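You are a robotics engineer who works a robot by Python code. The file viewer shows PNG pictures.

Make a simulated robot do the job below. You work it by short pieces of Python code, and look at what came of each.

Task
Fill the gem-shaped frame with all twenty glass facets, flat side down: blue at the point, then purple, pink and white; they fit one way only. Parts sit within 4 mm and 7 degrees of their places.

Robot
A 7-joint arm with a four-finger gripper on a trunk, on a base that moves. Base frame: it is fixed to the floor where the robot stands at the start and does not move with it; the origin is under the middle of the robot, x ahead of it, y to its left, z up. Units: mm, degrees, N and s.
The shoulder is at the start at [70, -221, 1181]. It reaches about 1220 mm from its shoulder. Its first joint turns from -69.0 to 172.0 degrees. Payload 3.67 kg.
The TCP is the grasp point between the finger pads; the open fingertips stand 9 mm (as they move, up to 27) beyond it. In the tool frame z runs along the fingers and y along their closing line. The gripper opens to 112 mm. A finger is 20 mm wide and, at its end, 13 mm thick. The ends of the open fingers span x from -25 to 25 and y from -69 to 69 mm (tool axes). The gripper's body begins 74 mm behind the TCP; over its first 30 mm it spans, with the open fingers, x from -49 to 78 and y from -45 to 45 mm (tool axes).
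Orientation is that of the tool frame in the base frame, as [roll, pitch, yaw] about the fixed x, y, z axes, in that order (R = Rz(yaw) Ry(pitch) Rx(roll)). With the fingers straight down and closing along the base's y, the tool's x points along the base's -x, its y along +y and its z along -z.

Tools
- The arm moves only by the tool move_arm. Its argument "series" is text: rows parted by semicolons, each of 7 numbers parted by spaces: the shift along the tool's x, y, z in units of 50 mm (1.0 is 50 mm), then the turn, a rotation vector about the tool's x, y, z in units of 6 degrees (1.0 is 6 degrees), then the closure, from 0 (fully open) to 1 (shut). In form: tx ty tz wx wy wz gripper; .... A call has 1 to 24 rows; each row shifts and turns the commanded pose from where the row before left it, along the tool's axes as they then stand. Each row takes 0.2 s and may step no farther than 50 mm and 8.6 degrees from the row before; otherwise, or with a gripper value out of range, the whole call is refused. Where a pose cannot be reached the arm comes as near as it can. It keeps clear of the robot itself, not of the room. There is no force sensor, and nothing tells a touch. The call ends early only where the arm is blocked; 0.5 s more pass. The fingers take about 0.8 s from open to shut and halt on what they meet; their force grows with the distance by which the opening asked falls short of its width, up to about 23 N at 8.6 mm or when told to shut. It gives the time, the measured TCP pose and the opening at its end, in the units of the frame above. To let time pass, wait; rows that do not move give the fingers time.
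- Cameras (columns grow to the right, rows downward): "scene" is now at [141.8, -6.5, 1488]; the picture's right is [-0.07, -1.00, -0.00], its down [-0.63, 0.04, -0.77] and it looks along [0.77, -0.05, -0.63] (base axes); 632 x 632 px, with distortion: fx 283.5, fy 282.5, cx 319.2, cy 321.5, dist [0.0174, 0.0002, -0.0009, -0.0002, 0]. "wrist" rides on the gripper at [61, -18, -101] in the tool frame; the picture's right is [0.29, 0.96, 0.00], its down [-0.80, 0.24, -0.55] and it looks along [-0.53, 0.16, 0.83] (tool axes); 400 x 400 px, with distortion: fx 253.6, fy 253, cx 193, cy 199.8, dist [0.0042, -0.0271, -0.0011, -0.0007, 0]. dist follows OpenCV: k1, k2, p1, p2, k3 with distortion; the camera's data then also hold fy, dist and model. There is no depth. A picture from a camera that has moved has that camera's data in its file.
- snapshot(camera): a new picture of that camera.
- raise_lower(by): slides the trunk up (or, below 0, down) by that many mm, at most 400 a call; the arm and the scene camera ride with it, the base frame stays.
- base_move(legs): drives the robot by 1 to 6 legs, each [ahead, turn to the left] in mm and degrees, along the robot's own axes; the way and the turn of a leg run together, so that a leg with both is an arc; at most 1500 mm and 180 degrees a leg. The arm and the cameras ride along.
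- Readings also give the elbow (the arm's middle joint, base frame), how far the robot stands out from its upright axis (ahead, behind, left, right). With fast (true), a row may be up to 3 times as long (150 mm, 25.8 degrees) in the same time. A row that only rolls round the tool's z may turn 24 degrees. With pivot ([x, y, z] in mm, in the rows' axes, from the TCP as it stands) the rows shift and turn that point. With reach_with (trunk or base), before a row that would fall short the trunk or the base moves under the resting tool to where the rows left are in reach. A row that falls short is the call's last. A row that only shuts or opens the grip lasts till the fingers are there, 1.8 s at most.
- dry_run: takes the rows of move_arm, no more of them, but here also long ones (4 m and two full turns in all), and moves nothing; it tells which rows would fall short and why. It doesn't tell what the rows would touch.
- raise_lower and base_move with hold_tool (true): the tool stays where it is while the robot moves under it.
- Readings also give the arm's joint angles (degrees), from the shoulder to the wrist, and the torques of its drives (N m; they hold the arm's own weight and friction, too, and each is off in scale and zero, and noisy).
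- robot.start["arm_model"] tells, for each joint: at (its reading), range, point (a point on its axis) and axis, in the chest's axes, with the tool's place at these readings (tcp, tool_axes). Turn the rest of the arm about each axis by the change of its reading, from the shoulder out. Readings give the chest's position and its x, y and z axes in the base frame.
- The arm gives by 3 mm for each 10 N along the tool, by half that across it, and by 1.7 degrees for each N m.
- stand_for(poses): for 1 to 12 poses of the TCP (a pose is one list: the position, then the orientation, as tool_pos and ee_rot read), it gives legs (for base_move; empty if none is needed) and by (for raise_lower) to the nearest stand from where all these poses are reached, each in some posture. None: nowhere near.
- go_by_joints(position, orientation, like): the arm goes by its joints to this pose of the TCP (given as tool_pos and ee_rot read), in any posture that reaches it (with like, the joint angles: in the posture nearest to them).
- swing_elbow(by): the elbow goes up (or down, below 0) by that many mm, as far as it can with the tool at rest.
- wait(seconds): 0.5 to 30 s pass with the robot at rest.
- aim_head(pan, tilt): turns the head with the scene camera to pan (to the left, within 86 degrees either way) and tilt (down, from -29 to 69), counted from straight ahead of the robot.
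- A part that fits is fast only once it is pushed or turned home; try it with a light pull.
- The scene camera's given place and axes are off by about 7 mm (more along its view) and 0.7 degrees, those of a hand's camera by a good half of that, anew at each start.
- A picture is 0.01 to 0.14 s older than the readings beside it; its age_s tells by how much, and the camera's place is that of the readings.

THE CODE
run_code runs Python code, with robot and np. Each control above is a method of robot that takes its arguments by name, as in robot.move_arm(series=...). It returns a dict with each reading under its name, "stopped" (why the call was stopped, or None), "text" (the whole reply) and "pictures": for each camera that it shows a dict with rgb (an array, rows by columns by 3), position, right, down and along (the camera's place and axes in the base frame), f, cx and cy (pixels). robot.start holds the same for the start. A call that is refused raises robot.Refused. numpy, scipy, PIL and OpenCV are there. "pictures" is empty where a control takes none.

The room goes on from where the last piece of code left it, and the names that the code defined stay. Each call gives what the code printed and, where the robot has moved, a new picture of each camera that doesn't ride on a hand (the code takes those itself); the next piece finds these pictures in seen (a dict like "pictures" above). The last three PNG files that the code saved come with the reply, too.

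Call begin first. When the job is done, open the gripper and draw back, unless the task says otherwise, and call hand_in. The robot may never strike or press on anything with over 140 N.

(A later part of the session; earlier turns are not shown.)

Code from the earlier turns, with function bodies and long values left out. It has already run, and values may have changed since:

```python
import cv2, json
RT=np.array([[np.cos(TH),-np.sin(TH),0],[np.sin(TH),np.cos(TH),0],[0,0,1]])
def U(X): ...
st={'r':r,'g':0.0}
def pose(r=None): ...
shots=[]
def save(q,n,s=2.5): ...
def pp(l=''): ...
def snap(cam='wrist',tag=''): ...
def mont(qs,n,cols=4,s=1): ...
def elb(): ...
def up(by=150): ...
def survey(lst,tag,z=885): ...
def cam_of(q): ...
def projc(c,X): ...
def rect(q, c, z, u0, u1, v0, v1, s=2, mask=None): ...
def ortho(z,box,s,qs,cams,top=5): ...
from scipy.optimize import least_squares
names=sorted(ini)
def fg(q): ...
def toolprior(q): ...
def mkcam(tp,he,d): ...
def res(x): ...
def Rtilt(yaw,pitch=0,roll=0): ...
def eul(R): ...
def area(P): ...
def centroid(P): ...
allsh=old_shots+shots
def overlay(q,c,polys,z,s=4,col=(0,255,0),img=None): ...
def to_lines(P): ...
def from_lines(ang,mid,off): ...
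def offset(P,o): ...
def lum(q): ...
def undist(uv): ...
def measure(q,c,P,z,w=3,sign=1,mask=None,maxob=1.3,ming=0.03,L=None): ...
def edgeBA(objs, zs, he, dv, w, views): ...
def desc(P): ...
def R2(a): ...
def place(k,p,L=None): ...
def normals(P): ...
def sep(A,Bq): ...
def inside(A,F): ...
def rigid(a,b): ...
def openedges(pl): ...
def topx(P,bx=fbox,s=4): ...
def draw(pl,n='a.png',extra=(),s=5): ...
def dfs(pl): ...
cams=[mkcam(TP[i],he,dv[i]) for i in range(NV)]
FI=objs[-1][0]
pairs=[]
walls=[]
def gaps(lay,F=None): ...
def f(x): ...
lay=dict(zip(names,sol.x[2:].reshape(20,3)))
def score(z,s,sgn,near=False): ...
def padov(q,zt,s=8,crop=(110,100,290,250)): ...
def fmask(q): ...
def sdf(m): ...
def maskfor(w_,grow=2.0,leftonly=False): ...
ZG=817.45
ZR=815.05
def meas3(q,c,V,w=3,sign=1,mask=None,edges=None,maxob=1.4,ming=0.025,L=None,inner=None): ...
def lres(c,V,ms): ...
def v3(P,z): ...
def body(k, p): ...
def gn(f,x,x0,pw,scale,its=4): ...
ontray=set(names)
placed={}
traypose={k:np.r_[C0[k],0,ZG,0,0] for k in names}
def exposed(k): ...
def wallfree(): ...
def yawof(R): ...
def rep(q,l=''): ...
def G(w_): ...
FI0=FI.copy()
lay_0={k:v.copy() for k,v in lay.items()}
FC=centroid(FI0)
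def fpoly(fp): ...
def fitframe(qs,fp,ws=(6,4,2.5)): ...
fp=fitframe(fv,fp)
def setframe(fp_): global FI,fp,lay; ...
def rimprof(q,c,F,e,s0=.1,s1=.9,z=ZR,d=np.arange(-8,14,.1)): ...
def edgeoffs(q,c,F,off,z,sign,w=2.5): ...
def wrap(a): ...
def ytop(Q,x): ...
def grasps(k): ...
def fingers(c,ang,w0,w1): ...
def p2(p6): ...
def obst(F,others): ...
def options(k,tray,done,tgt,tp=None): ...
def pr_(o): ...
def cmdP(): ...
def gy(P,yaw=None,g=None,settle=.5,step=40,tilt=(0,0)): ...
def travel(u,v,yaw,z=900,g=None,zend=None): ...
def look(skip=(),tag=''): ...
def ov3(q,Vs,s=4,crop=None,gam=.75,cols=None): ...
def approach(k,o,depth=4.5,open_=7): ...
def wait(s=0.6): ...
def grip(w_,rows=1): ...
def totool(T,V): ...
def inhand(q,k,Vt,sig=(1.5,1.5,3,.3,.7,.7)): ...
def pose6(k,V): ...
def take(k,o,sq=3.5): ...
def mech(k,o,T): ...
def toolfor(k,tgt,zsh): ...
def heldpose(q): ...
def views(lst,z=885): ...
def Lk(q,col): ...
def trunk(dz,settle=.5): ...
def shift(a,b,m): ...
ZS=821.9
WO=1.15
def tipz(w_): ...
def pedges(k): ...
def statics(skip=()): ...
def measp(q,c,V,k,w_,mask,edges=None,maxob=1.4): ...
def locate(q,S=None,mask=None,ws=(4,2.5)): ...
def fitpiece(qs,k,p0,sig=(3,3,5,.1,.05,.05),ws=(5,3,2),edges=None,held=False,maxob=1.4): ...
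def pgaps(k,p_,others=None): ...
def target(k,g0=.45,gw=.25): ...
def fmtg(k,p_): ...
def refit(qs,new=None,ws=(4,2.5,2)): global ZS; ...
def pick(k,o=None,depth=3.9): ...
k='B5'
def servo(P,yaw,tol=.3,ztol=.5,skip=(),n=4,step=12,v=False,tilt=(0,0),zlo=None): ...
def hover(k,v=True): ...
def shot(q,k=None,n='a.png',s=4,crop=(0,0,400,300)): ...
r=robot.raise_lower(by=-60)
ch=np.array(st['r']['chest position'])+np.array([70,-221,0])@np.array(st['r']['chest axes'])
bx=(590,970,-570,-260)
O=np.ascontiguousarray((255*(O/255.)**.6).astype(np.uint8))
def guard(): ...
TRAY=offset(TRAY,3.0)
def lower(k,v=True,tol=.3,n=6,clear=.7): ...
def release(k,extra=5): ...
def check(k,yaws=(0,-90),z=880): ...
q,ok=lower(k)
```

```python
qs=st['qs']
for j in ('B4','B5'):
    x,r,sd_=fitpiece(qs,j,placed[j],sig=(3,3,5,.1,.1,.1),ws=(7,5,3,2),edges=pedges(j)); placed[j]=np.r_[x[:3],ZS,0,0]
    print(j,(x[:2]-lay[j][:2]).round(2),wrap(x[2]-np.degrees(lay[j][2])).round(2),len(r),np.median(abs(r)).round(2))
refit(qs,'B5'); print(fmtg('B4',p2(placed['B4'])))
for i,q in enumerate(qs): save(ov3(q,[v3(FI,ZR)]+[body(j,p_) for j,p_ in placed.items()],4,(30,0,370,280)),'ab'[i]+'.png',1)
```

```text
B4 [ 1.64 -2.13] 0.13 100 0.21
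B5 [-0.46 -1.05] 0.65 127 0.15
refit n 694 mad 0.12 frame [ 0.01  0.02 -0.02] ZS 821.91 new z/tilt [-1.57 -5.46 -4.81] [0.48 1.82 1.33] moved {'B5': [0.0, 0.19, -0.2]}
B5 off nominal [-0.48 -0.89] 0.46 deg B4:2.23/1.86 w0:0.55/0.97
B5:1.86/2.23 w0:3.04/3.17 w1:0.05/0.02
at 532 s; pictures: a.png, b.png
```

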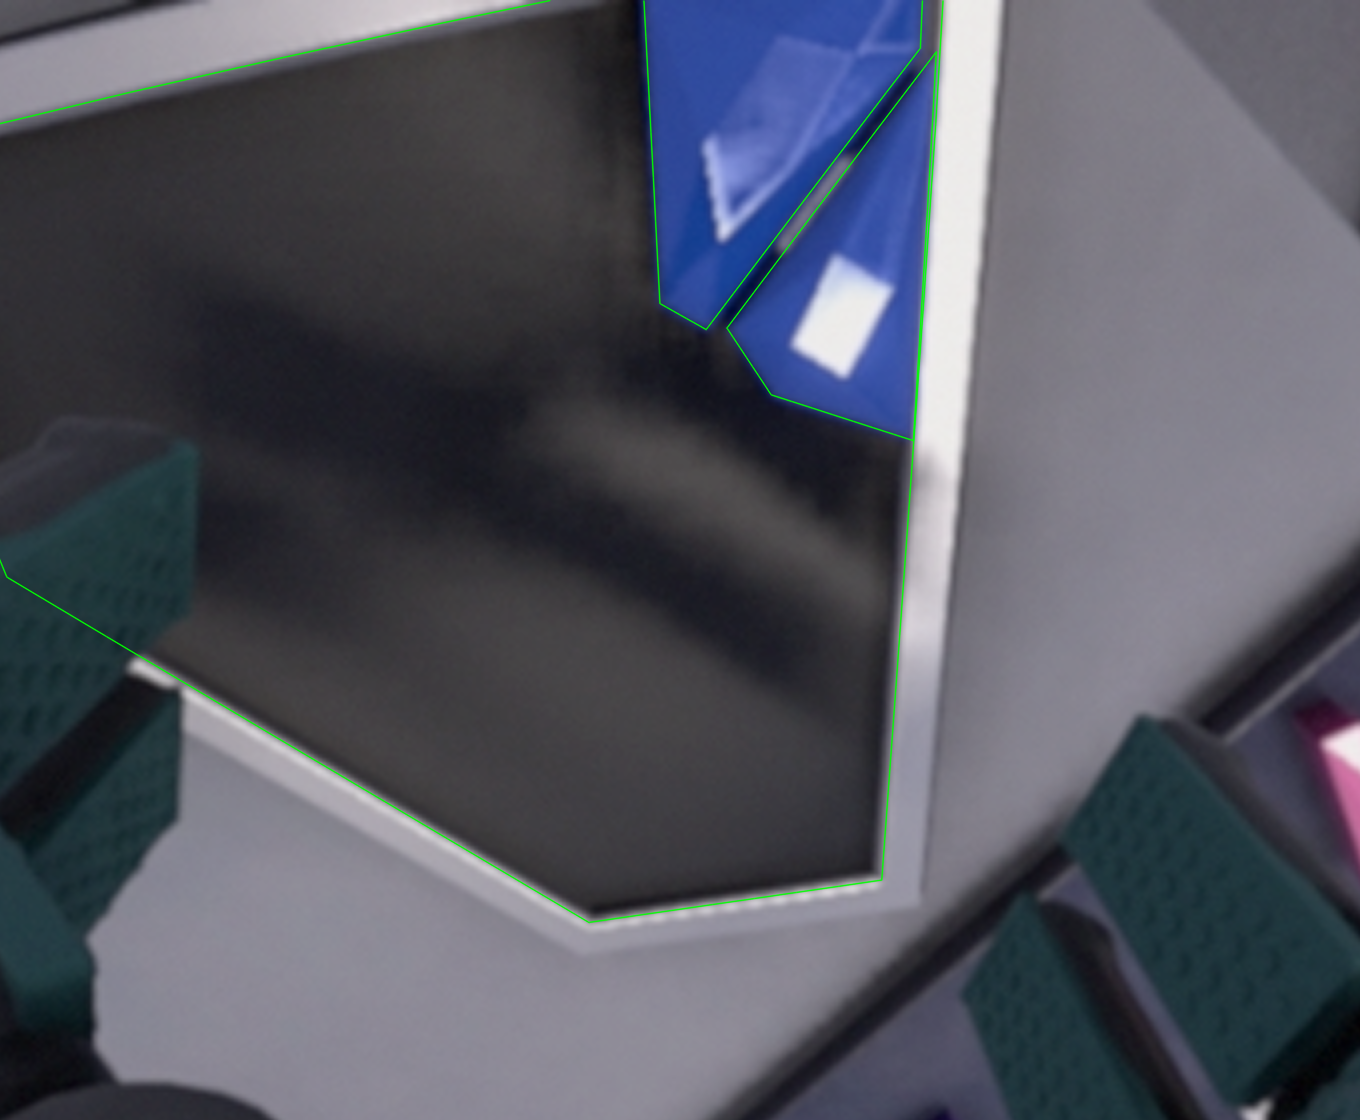

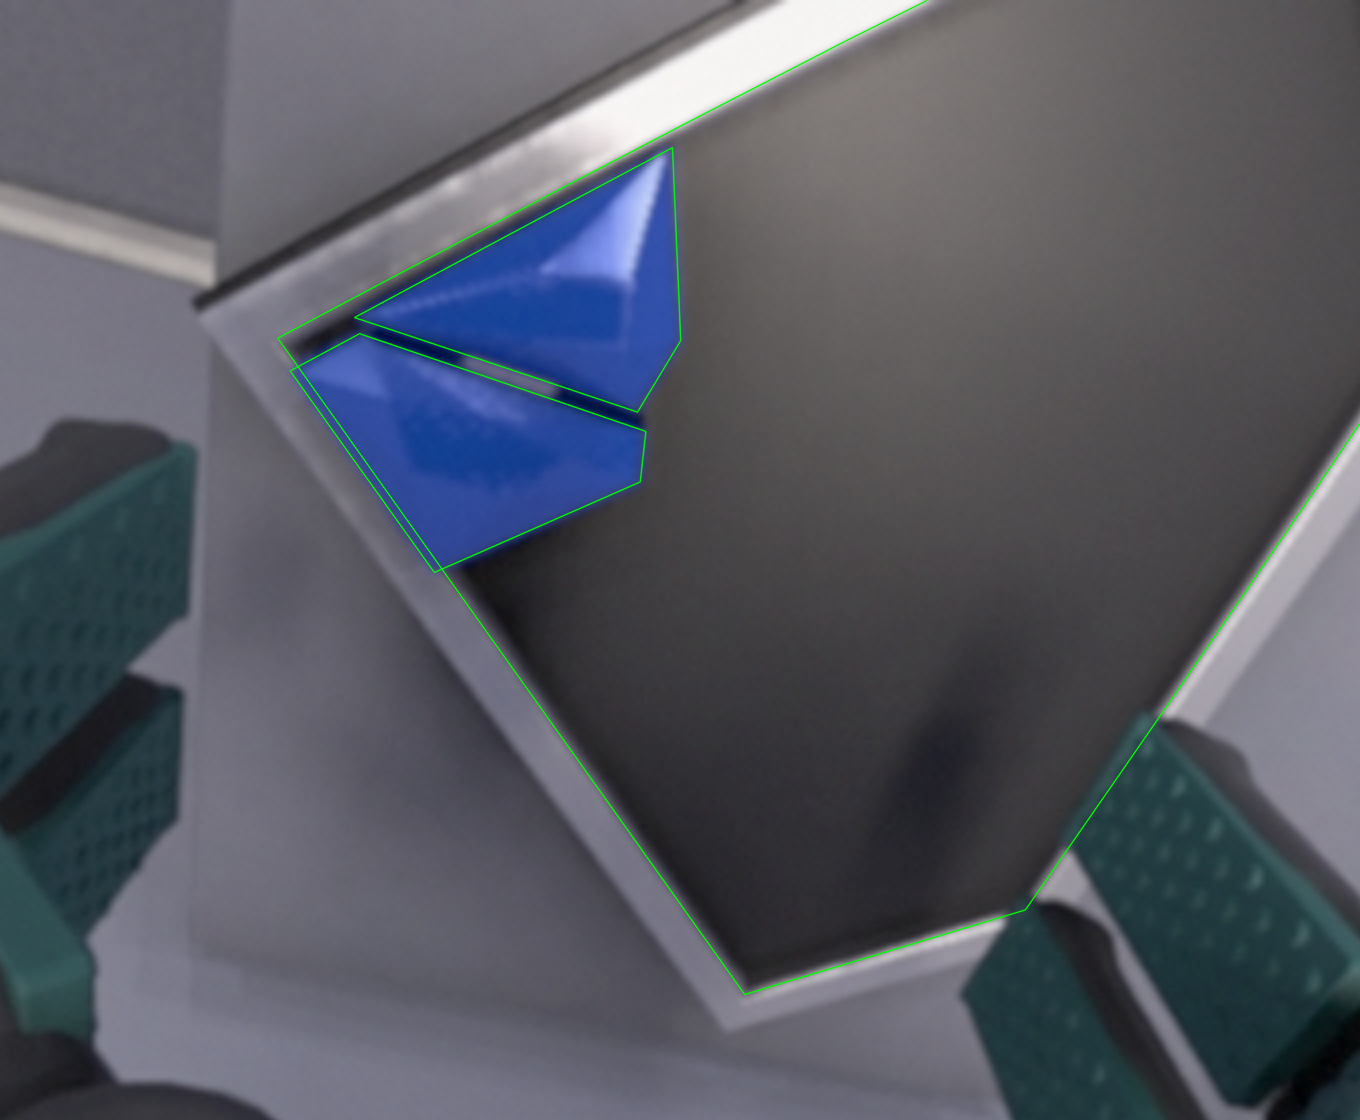

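```python
HG=12.0; ZF=809.9
def tipz(w_): return float(np.interp(w_,[0,15,30,40,50,60,112],[26.7,27.05,26.9,26.4,25.5,24.2,9]))
FW0=offset(FI0,-WO)
def compact(g0,gw):
    lw=np.repeat([w_ in (0,1) for _,_,w_ in walls],2)
    def f(x):
        g,h=gaps(dict(zip(names,x.reshape(20,3))),FW0); return np.r_[g-g0,(h-gw)[lw]*2]
    s=least_squares(f,np.array([lay_0[k] for k in names]).ravel()); L=dict(zip(names,s.x.reshape(20,3)))
    g,h=gaps(L,FW0); print('gaps',g.min().round(2),g.max().round(2),'upper walls',h[~lw].min().round(2),h[~lw].max().round(2),'max shift',max(np.linalg.norm((L[k]-lay_0[k])[:2]) for k in names).round(2)); return L
comp0=compact(.45,.25)
def ideal(k):
    v=comp0[k]; a=np.radians(fp[2]); return np.r_[R2(a)@(v[:2]-FC)+FC+fp[:2],v[2]+a]
def entry(k,t,want=1.3,rmax=5):
    g=pgaps(k,t)[0]; J=np.array([(pgaps(k,t+np.eye(3)[i]*1e-4)[0]-g)/1e-4 for i in range(3)]).T
    best=None
    for da in np.radians([0,-.5,.5,-1,1,-2,2]):
        for r_ in np.arange(0,rmax+.01,.1):
            a=np.radians(np.arange(0,360,3)); D=np.c_[np.cos(a)*r_,np.sin(a)*r_,np.full(len(a),da)]
            s=np.minimum((g[None]+D@J.T).min(1),want)-.06*r_-.05*abs(np.degrees(da)); i=s.argmax()
            if best is None or s[i]>best[0]: best=(s[i],D[i])
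    return t+best[1]
target_fit=target
def target(k):
    t=st.get('force',{}).get(k); t=ideal(k) if t is None else t
    return t,entry(k,t)
def nbrs(k): return [j for a,e,j,f in pairs if a==k and j in placed]
def lower(k,v=True,n=6,clear=.9):
    t,en,o=st['t'],st['en'],st['o']; done={j:p2(p_) for j,p_ in placed.items()}
    P,y=toolfor(k,t,ZS); Pe,ye=toolfor(k,en,ZS)
    h=max(obst(fingers(p_[:2],y,o['w'],o['w']+5),done) for p_ in (P,Pe)); top=ZS-11+h if h>6 else ZS-HG+h
    zr=max(top+clear+tipz(o['w']),P[2]+.6); print('obstacle',h,'drop %.1f'%(zr-P[2])); st['zr']=zr; st['Pt']=(P,y)
    gmin=pgaps(k,en)[0].min()
    q,e=servo(Pe+[0,0,HG+1.3],ye,tol=min(.7,max(.25,gmin*.5)),ztol=.7,zlo=.9,n=n,v=v)
    gy(np.r_[Pe[:2],zr+.2]+st['b'],ye+st['by'],step=8); q=look(); e=q['T'][0]-np.r_[Pe[:2],zr+.2]
    d=inhand(q,k,st['held'][1])[1]; print('in mouth',e.round(2),'slip',d.round(2))
    if e[2]>1.5 or abs(d[3])>1 or abs(d[4:]).max()>2: print('!! blocked?'); return q,False
    Tf=q['T'][0].copy(); nb=tuple(nbrs(k)); locate(q,statics(nb+(k,)),q['mask']); off=Tf-q['T'][0]
    b=st['b']-e*[.3,.3,.3]; Pt=np.r_[P[:2],zr]; dirn=(P-Pe)[:2]
    if np.linalg.norm(dirn)>.5:
        dirn/=np.linalg.norm(dirn); C=Pt+b
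        for i in range(2):
            gy(C,y+st['by'],step=1.5); q=look(nb); q['T']=(q['T'][0]+off,q['T'][1]); e=q['T'][0]-Pt; print('   slid',e.round(2),'n',q['fit'][0],'off',off.round(2))
            if -e[:2]@dirn<.45 and np.linalg.norm(e[:2])<.8: break
            C=C-e*[.8,.8,0]
    hp=heldpose(q); st['hp']=hp; print('at release: vs target',(hp[:2]-t[:2]).round(2),fmtg(k,p2(hp)),'slip',inhand(q,k,st['held'][1])[1].round(2))
    return q,True
def release(k,extra=5):
    o=st['o']; hp=st['hp'].copy(); grip(o['w']+extra); st['held']=None; hp[3]=ZS; hp[4:]=0
    P=cmdP(); gy(P+[0,0,10],step=5,settle=0); gy([P[0],P[1],885],step=20,settle=0)
    placed[k]=hp
def check(k,yaws=(0,-90),z=880):
    qs=[]; c=placed[k][:2]; cc=(c*2+FI.mean(0))/3
    for y in yaws:
        P=cc+15*np.array([np.cos(np.radians(y)),np.sin(np.radians(y))]); P[1]=max(P[1],-735)
        travel(P[0],P[1],y,z=z,g=0.0 if P[1]>-720 else G(66)); qs.append(snap(tag='view'))
    st['qs']=qs
    for q in qs: locate(q,statics(tuple(nbrs(k))+(k,)))
    for j in nbrs(k):
        if pedges(j):
            x,r,sd_=fitpiece(qs,j,placed[j],sig=(.7,.7,1,.1,.1,.1),ws=(5,3),edges=pedges(j))
            if np.linalg.norm((x-placed[j])[:2])>.5: print('  neighbour',j,'moved',(x-placed[j])[:3].round(2)); placed[j]=np.r_[x[:3],ZS,0,0]
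    zt=refit(qs,k)
    save(np.vstack([ov3(q,[v3(FI,ZR)]+[body(j,p_) for j,p_ in placed.items()],3,(20,0,380,260)) for q in qs]),'a.png',1); return zt
def pick(k,o=None,depth=4.0):
    t,en=target(k)
    o=o or options(k,ontray,{j:p2(v) for j,v in placed.items()},t)[0]; pr_(o); st['o']=o
    if o['tin']<1: depth=min(depth,3.5)
    approach(k,o,depth); q=take(k,o); Vm=mech(k,o,st['q0']['T'])
    print('mech-img',(Vm-st['V0']).mean(0).round(2),(Vm-st['V1']).mean(0).round(2))
    st['Vm']=Vm; st['held']=(k,(2*Vm+st['V0']+st['V1'])/4)
    save(np.hstack([ov3(x_,[st['held'][1]@x_['T'][1].T+x_['T'][0]],4,(125,100,275,250)) for x_ in (st['q0'],q)]),'h.png',1)
def approach(k,o,depth=4.0,open_=7):
    tp=traypose[k]; c0=R2(np.radians(tp[2]))@o['c']+tp[:2]
    st['b']=np.zeros(3); st['by']=0; st['nb']=1
    travel(c0[0],c0[1],o['y0'],g=G(o['W']+open_),zend=865)
    q=look((k,)); x,r,sd_=fitpiece(q,k,tp); print(k,'moved',(x-tp)[:3].round(2),len(r),np.median(abs(r)).round(2),end=' | ')
    assert len(r)>25 and np.linalg.norm((x-tp)[:2])<2
    if np.linalg.norm((x-tp)[:2])>.4: traypose[k]=tp=np.r_[x[:3],ZG,0,0]; c0=R2(np.radians(tp[2]))@o['c']+tp[:2]
    z=tp[3]-depth+tipz(o['w']); st['b']=cmdP()-q['T'][0]; st['by']=-wrap(yawof(q['T'][1])-o['y0'])
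    servo([c0[0],c0[1],z+10],o['y0'],tol=1,ztol=1,skip=(k,),n=1)
    q,e=servo([c0[0],c0[1],z],o['y0'],tol=.7,ztol=.5,skip=(k,),step=6,n=3); print('at grasp',e.round(2),q['fit'][:2])
    return q
k='B1'; pick(k); q=hover(k); shot(q,k,'b.png')
```

```text
gaps 0.24 0.68 upper walls 1.24 2.36 max shift 1.79
   B1 e 0 gap w 33.7 m 17.5 pm 5.0 span 33.9 off 1.4 cl 10.2 tin -10.3 h 14.0 y0 -30.2 y1 -100.8 sc 10.3
B1 moved [-0.07  0.03  0.1 ] 99 0.11 | at grasp [-0.48 -0.08 -0.25] (186, 0.05)
closed w 34.0 of 33.7 shift [-0.47 -0.26 -0.31] 81 0.16 [0.08 0.05 0.27]
lifted w 34.0 slip [-0.34 -0.14 -0.21 -0.03 -0.09 -0.01] 54 0.17 [0.18 0.09 0.42 0.26 0.57 0.57] shoulder z in tool 23.53
mech-img [-0.26  0.07  0.04] [-0.48  0.37  0.  ]
target [-0.48  0.23] B4:-2.37/-2.45 w1:0.29/0.25 | entry [ 3.65 -1.86] B4:1.42/1.33 w1:1.47/1.43
   servo [ 655.1 -716.6  861.4] [ 0.27 -0.92 -1.02] 0.03 n 223 mad 0.08 [0.05 0.05 0.14]
   servo [ 655.1 -716.6  861.4] [-0.21  0.41  0.07] 0.03 n 211 mad 0.07 [0.05 0.05 0.16]
slip [ 0.08  0.02 -0.47  0.03  0.19  0.81] 81 {'F': 108, 'B4': 30, 'B5': 73} w 34.0
at 554 s; pictures: scene, h.png, b.png
```

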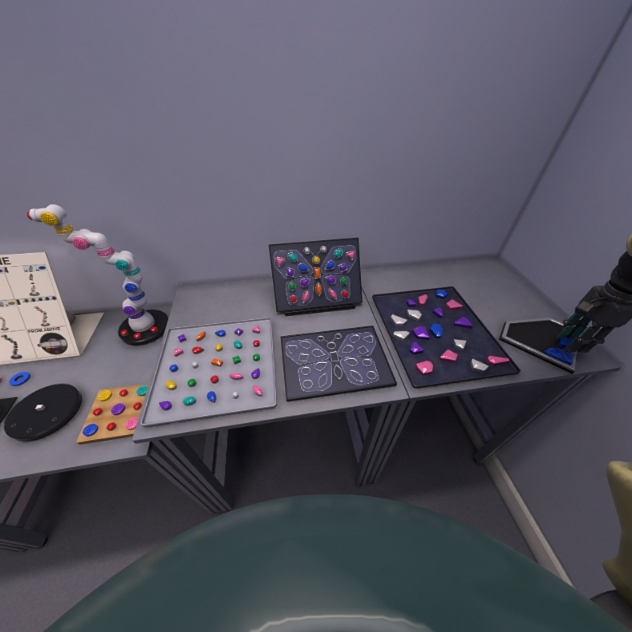

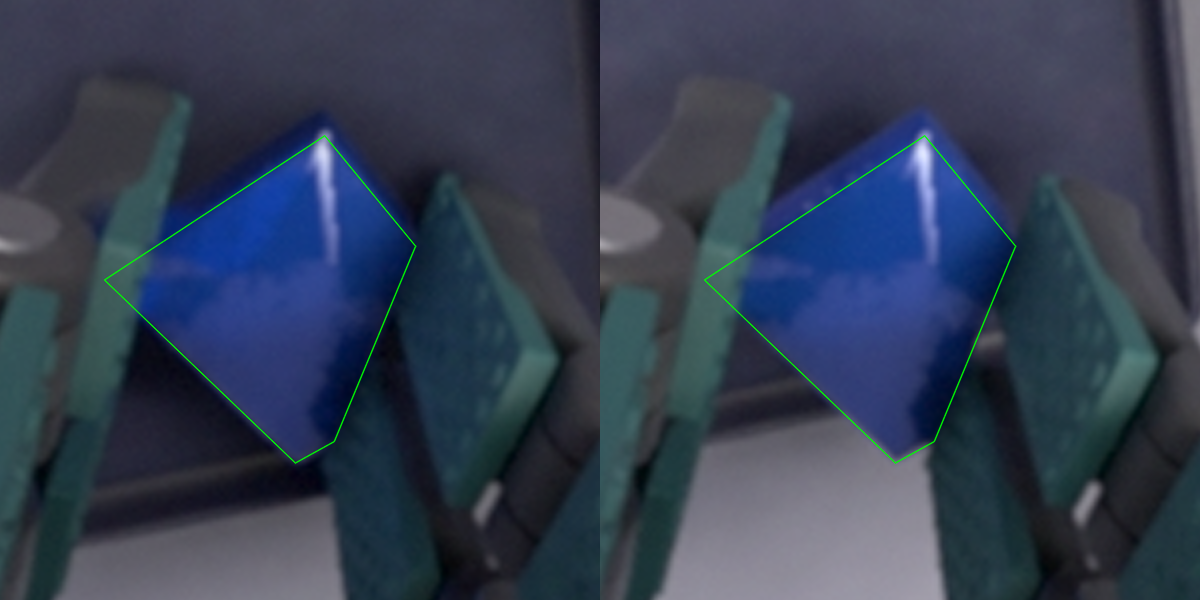

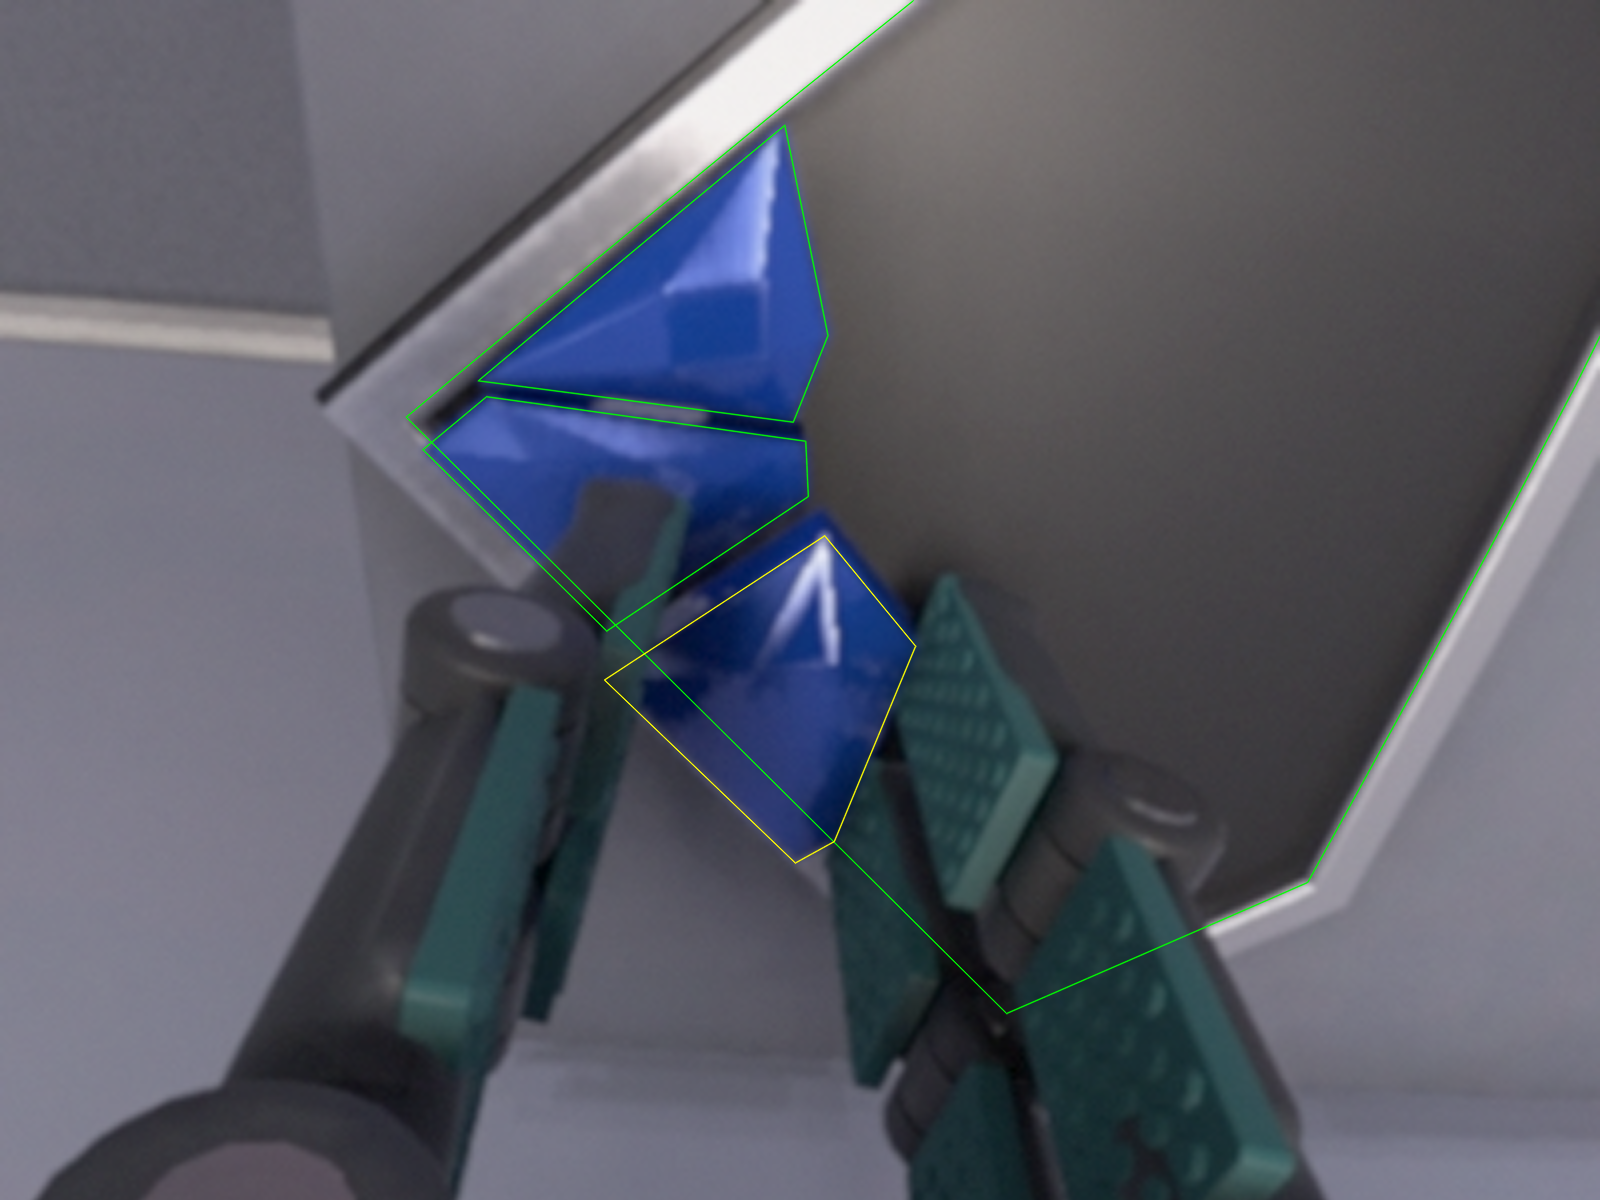

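```python
q,ok=lower(k); shot(q,k,'b.png',s=3)
if ok:
    placed['B4']=np.r_[ideal('B4')[:2],np.degrees(ideal('B4')[2]),ZS,0,0]
    release(k); check(k,(-90,0))
    for j in placed: print(j,(placed[j][:2]-lay[j][:2]).round(2),fmtg(j,p2(placed[j])))
```

```text
obstacle 14 drop 7.1
   servo [ 655.1 -716.6  858.7] [-0.51  0.82  0.77] 0.06 n 212 mad 0.09 [0.05 0.05 0.16]
   servo [ 655.1 -716.6  858.7] [0.05 0.09 0.34] -0.02 n 211 mad 0.07 [0.05 0.05 0.15]
in mouth [-0.22  0.37  0.9 ] slip [ 0.12  0.12 -0.38 -0.12  0.48  0.41]
   slid [-0.11 -0.03  0.76] n 181 off [-0.03 -0.03  0.26]
at release: vs target [-0.11 -0.16] B4:-2.30/-2.41 w1:0.09/0.07 slip [ 0.12  0.23 -0.33 -0.11  0.47  0.53]
refit n 727 mad 0.10 frame [-0.25  0.21  0.11] ZS 821.89 new z/tilt [ 0.33  2.21 -1.65] [0.23 0.63 1.04] moved {'B4': [0.06, -0.27, -0.04], 'B1': [1.85, -0.89, -1.51]}
B1 off nominal [ 1.46 -0.94] -1.52 deg B4:1.75/2.62 w1:1.30/0.12
B4 [ 0.04 -0.35] B1:2.62/1.75 B5:-0.04/0.22 w0:0.58/0.70 w1:0.28/0.21
B5 [-0.43 -1.09] B4:0.22/-0.04 w0:0.80/1.05
B1 [ 1.46 -0.94] B4:1.75/2.62 w1:1.30/0.12
at 568 s; pictures: scene, b.png, a.png
```

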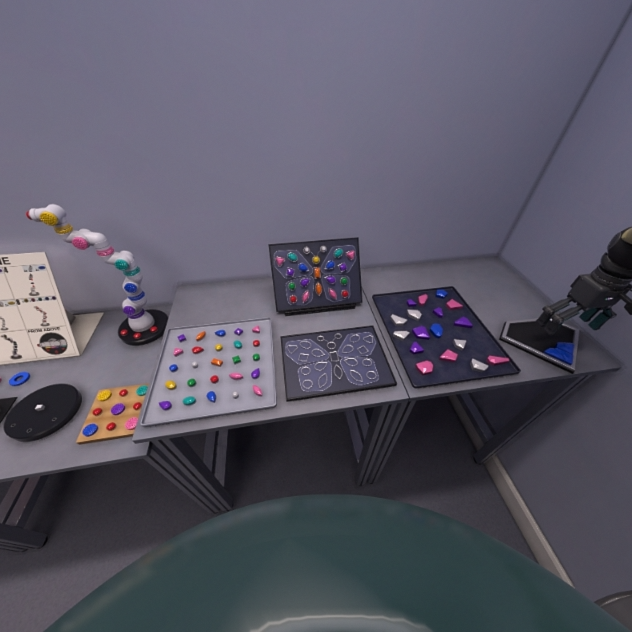

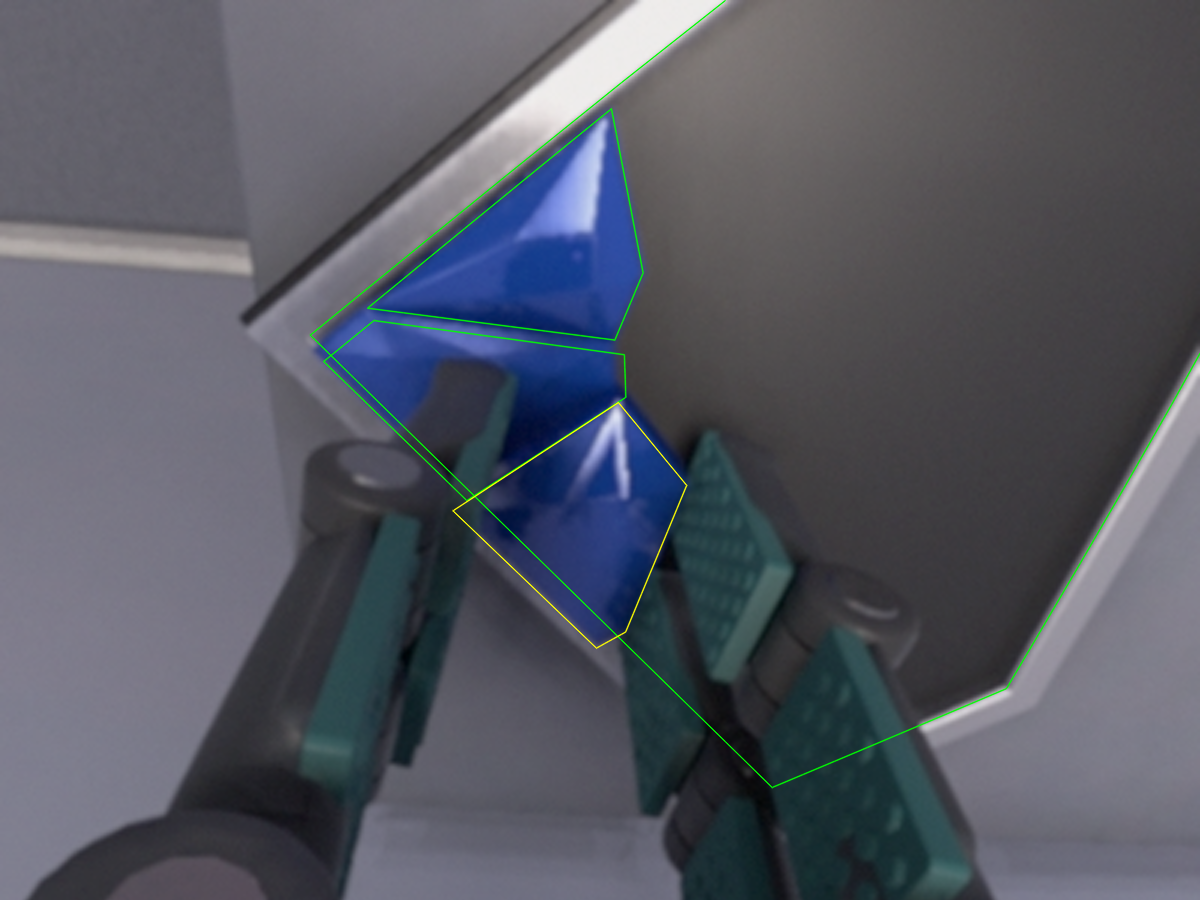

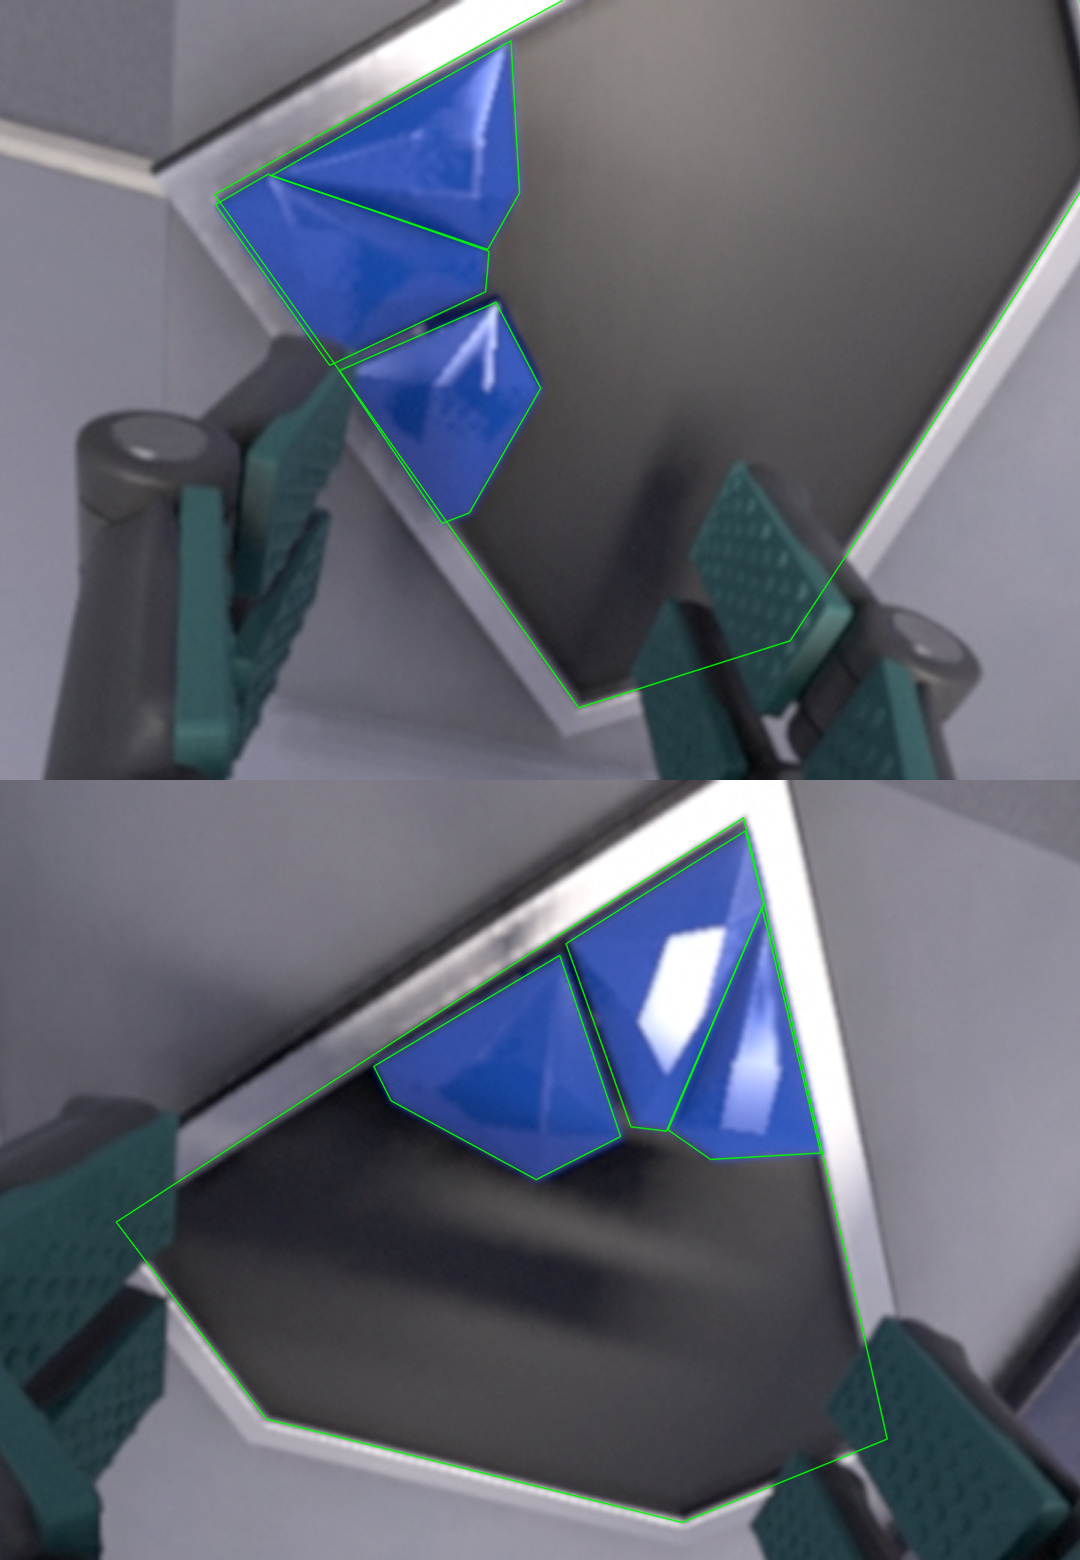

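```python
XF=25.3
def pusher(c,yaw,hw=14):
    x=-np.array([np.cos(np.radians(yaw)),np.sin(np.radians(yaw))]); y=np.array([x[1],-x[0]])
    P=np.array([c+x*a+y*b for a,b in ((-25.5,-hw),(XF,-hw),(XF,hw),(-25.5,hw))]); return P if area(P)>0 else P[::-1]
def planpush(k,e,tgt,back=2.5):
    Pt=place(k,tgt); Pn=place(k,p2(placed[k])); n=normals(Pt)[e]; t=np.array([-n[1],n[0]]); e2=(e+1)%len(Pt)
    yaw=np.degrees(np.arctan2(n[1],n[0])); mid=(Pt[e]+Pt[e2])/2; d=(Pn[e]+Pn[e2])/2-mid
    out=max((Pn[e]-Pt[e])@n,(Pn[e2]-Pt[e2])@n,0); best=None; L=np.linalg.norm(Pt[e2]-Pt[e])
    for s in np.arange(-25,25.1,1):
        c1=mid+t*s+n*XF; c0=c1+t*np.clip(d@t,-2,2)+n*(out+back)
        cl=min([min(sep(pusher(c,yaw),place(j,p2(p_))) for c in (c0,c1)) for j,p_ in placed.items() if j!=k]+[9])
        lo,hi=max(-L/2,s-12),min(L/2,s+12)
        if hi-lo<4: continue
        sc_=(tgt[:2]-mid)@t; sc=min(sc_-lo,hi-sc_,8)-max(0,1.2-cl)*20-abs(s-sc_)*.02
        if best is None or sc>best[0]: best=(sc,c0,c1,yaw,cl)
    return best
def push(k,e,tgt=None,over=.2,n=3,tol=.3,g=1.0):
    tgt=ideal(k) if tgt is None else tgt
    sc,c0,c1,yaw,cl=planpush(k,e,tgt); print('push',k,e,'score %.1f clearance %.1f yaw %.0f'%(sc,cl,yaw)); assert cl>.7
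    z=ZS-5.3+tipz(0); nrm=normals(place(k,tgt))[e]; sk=tuple(nbrs(k))+(k,)
    travel(c0[0],c0[1],yaw,g=g,zend=z+22); st['b']=np.zeros(3); st['nb']=0; st['by']=0
    servo(np.r_[c0,z+11],yaw,tol=.8,ztol=1,n=3); gy(np.r_[c0,z]+st['b'],yaw+st['by'],step=6); q=look(); Tf=q['T'][0].copy()
    print('  down',(Tf-np.r_[c0,z]).round(2)); assert Tf[2]<z+1.6
    locate(q,statics(sk),q['mask']); off=Tf-q['T'][0]; C=np.r_[c1,z]+st['b']
    for i in range(n):
        gy(C,step=1.2); q=look(sk); q['c']=(q['c'][0]+off,q['c'][1])
        p0=np.r_[tgt[:2],np.degrees(tgt[2]),ZS,0,0]
        x,r,sd_=fitpiece(q,k,p0,sig=(1,1,1.5,.05,.05,.05),ws=(4,2.5),edges=pedges(k))
        rem=(x[:2]-tgt[:2])@nrm; et=(q['T'][0]+off-np.r_[c1,z]); print('  tool',et.round(2),'piece',(x-p0)[:3].round(2),sd_[:3].round(2),len(r))
        if rem<tol: break
        C=C-np.r_[nrm*max(min(rem+over,1.2),.8),0]
    placed[k]=np.r_[x[:3],ZS,0,0]; st['qp']=q
    P=cmdP(); gy(P+np.r_[nrm*2.5,0],step=2.5,settle=0); gy(cmdP()+[0,0,12],step=6,settle=0); gy([P[0],P[1],885],step=20,settle=0)
    return q
def status(ks=None):
    for j in (ks or placed): print(j,(placed[j][:2]-lay[j][:2]).round(2),'%.1f'%wrap(placed[j][2]-np.degrees(lay[j][2])),'ideal',(placed[j][:2]-ideal(j)[:2]).round(2),fmtg(j,p2(placed[j])))
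print([(e,round(np.degrees(np.arctan2(*normals(place('B1',lay['B1']))[e][::-1])))) for e in exposed('B1')])
q=push('B1',0); shot(q,None,'b.png',s=3); check('B1',(-10,-90)); status()
```

```text
[(0, -11), (1, 46), (4, -49)]
push B1 0 score 8.0 clearance 9.0 yaw -11
  down [1.13 0.25 0.26]
  tool [ 1.09 -0.52 -1.05] piece [ 0.55 -1.23 -0.29] [0.07 0.07 0.21] 76
  tool [ 0.14 -0.23 -0.79] piece [-0.24 -0.15  0.52] [0.07 0.07 0.2 ] 75
refit n 740 mad 0.08 frame [-0.09 -0.03  0.07] ZS 821.85 new z/tilt [ 0.11  1.44 -0.69] [0.23 0.58 1.13] moved {'B1': [-0.28, 0.11, -0.12]}
B1 off nominal [-0.93  0.29] 0.40 deg B4:-0.17/-0.59 w1:-0.08/0.11
B4 [ 0.14 -0.34] -0.2 ideal [ 0.4  -0.33] B1:-0.59/-0.17 B5:0.06/0.30 w0:0.63/0.72 w1:0.40/0.25
B5 [-0.35 -1.02] 0.1 ideal [ 0.08 -0.73] B4:0.30/0.06 w0:0.86/0.97
B1 [-0.93  0.29] 0.4 ideal [-0.45  0.06] B4:-0.17/-0.59 w1:-0.08/0.11
at 588 s; pictures: scene, b.png, a.png
```

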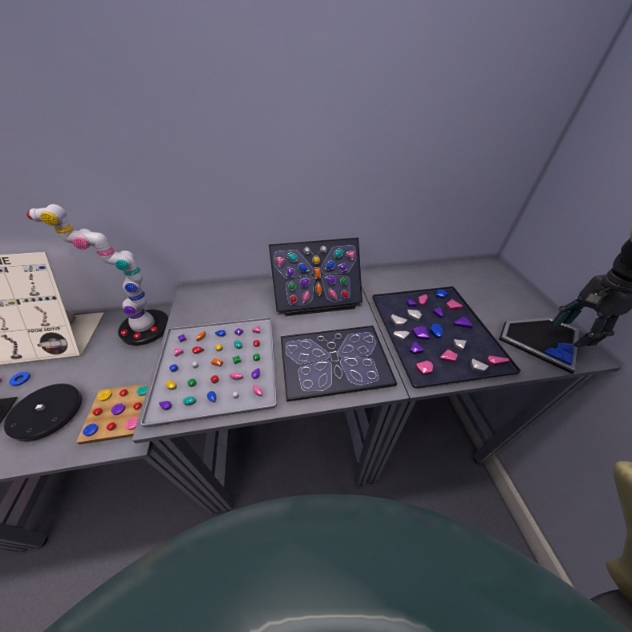

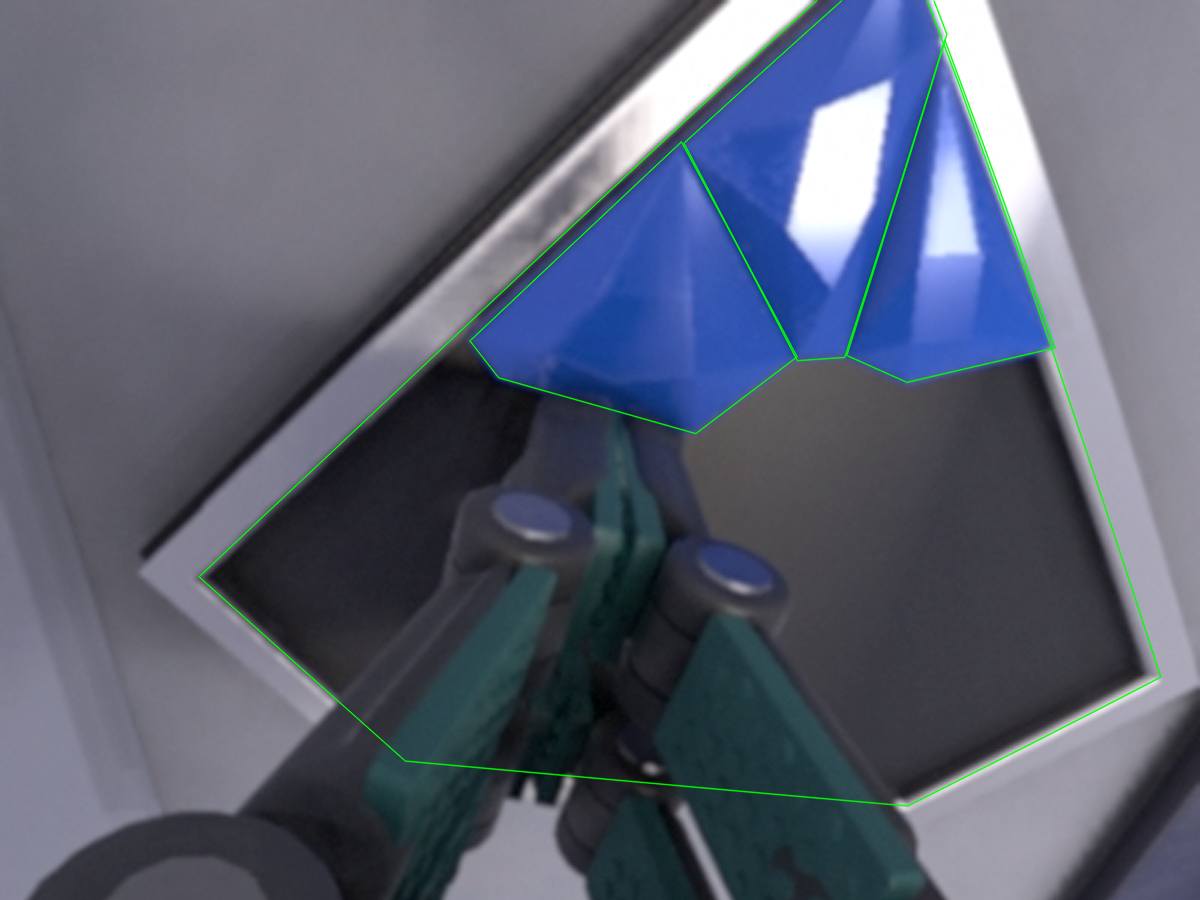

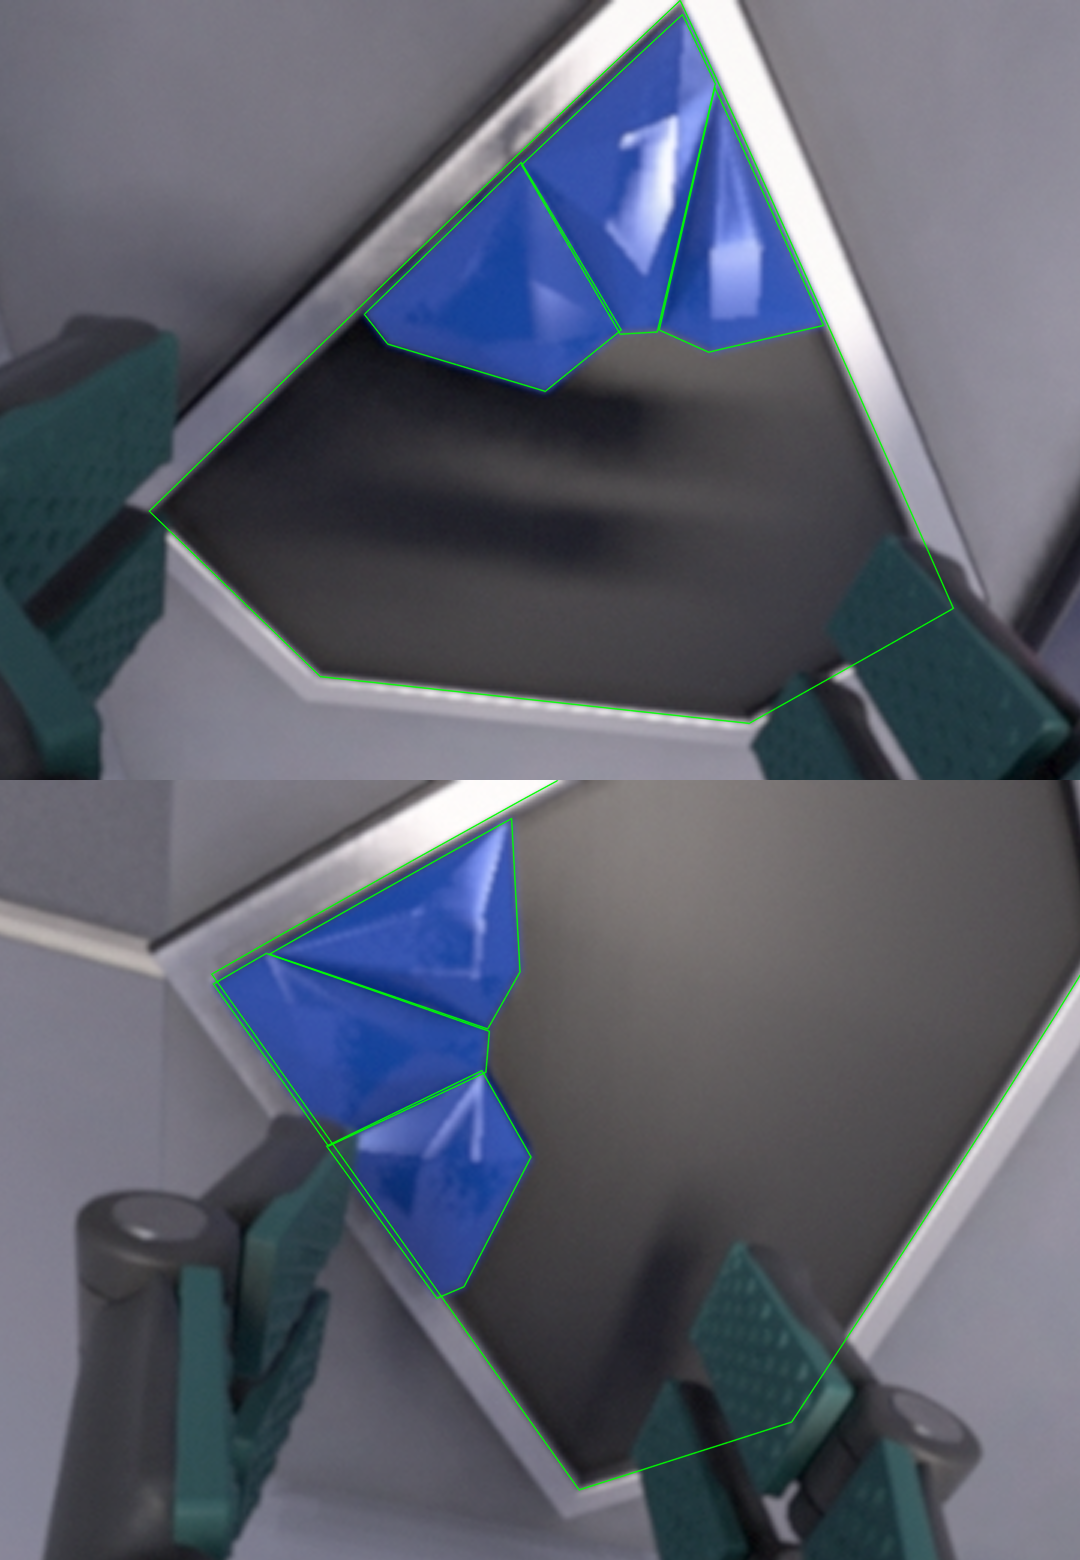

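```python
def options(k,tray,done,tgt,tp=None,free=False):
    tp=p2(traypose[k]) if tp is None else tp; out=[]
    for g in grasps(k):
        c0=R2(tp[2])@g['c']+tp[:2]; a0=g['ang']+np.degrees(tp[2]); F=fingers(c0,a0,g['w'],g['W']+7)
        cl=min([sep(f,place(j,p2(traypose[j]))) for j in tray if j!=k for f in F]+[20]); tin=min(inside(f,TRAY) for f in F)
        c1=R2(tgt[2])@g['c']+tgt[:2]; a1=g['ang']+np.degrees(tgt[2]); h=0 if free else obst(fingers(c1,a1,g['w'],g['w']+5),done)
        for fl in (0,180):
            y0,y1=wrap(a0+fl),wrap(a1+fl)
            if y0>140: y0-=360
            if y1>130: y1-=360
            if y0<-182 or y1<-190: continue
            vmin=c1[1]+min(-100*np.sin(np.radians(y1))-40*abs(np.cos(np.radians(y1))),-65)
            if vmin<-838: continue
            sc=min(g['m'],9)+min(g['pm'],4)+min(g['span'],25)*.1-abs(g['off'])*.12-max(0,h-6.5)*.6-max(0,3-cl)*5-abs(y1+20)*.006-abs(y0)*.003-(tin<1)*.5-(g['kind']=='gap')*1.2
            out.append(dict(g,y0=y0,y1=y1,c0=c0,c1=c1,cl=cl,h=h,sc=sc,tin=tin))
    return sorted(out,key=lambda o:-o['sc'])
def listopts(k,tray=None,n=4):
    seen_=set()
    for o in options(k,ontray if tray is None else tray,{j:p2(v) for j,v in placed.items()},ideal(k)):
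        key=(o['e'],o['kind'],round(o['y0']))
        if key not in seen_ and len(seen_)<n: seen_.add(key); pr_(o)
listopts('B3',ontray-{'V4'})
def relocate(k,tgt):
    o=options(k,ontray,{},tgt,free=True)[0]; pick(k,o)
    P,y=toolfor(k,tgt,ZG); F=fingers(P[:2],y,o['w'],o['w']+6)
    cl=min(sep(f,place(j,p2(traypose[j]))) for j in ontray for f in F+[place(k,tgt)]); print('clear',cl,'rim',min(inside(f,TRAY) for f in F)); assert cl>2
    travel(P[0],P[1],y,zend=P[2]+25); st['b']=np.zeros(3); st['nb']=0; servo(P+[0,0,16],y,n=1); q,e=servo(P+[0,0,.6],y,n=1,step=6)
    hp=heldpose(q); grip(o['w']+6); st['held']=None; gy(cmdP()+[0,0,10],step=5,settle=0); gy([P[0],P[1],870],g=G(66),step=15)
    hp[3]=ZG; hp[4:]=0; q=look(); x,r,sd_=fitpiece(q,k,hp); print('set down',(x-hp).round(2),len(r)); traypose[k]=np.r_[x[:3],ZG,0,0]; ontray.add(k)
    save(ov3(q,[body(j,traypose[j]) for j in ontray],2),'a.png',1)
relocate('V4',np.array([712,-505,0.]))
```

```text
B3 e 4 pad w 33.5 m 8.7 pm 9.0 span 19.7 off 6.8 cl 11.3 tin 96.8 h 14.0 y0 -177.9 y1 2.7 sc 8.7
   B3 e 4 pad w 33.5 m 8.7 pm 9.0 span 19.7 off 6.8 cl 11.3 tin 96.8 h 14.0 y0 2.1 y1 -177.3 sc 8.4
   B3 e 5 pad w 47.9 m 4.7 pm 5.0 span 9.7 off -5.1 cl 13.0 tin 88.9 h 14.0 y0 73.2 y1 -106.1 sc 3.8
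   B3 e 1 pad w 47.8 m 4.6 pm 5.0 span 9.9 off 5.3 cl 18.3 tin 84.1 h 14.0 y0 61.3 y1 -118.1 sc 3.7
   V4 e 1 pad w 41.2 m 15.8 pm 4.0 span 31.8 off 5.5 cl 5.7 tin 43.1 h 0.0 y0 73.9 y1 73.9 sc 14.0
V4 moved [ 0.01 -0.03  0.05] 105 0.07 | at grasp [ 0.55 -0.39  0.07] (371, 0.09)
closed w 41.1 of 41.2 shift [ 0.94 -0.35  0.38] 107 0.11 [0.06 0.06 0.19]
lifted w 41.1 slip [ 0.13  0.17 -0.01 -0.24 -0.61  0.2 ] 74 0.2 [0.09 0.14 0.34 0.26 0.41 0.62] shoulder z in tool 22.5
mech-img [-0.05  0.15 -0.03] [ 0.15  0.22 -0.26]
clear 8.754252147324863 rim 13.73543161881048
set down [-0.06 -0.09 -0.25  0.01  0.   -0.  ] 105
at 613 s; pictures: scene, h.png, a.png
```

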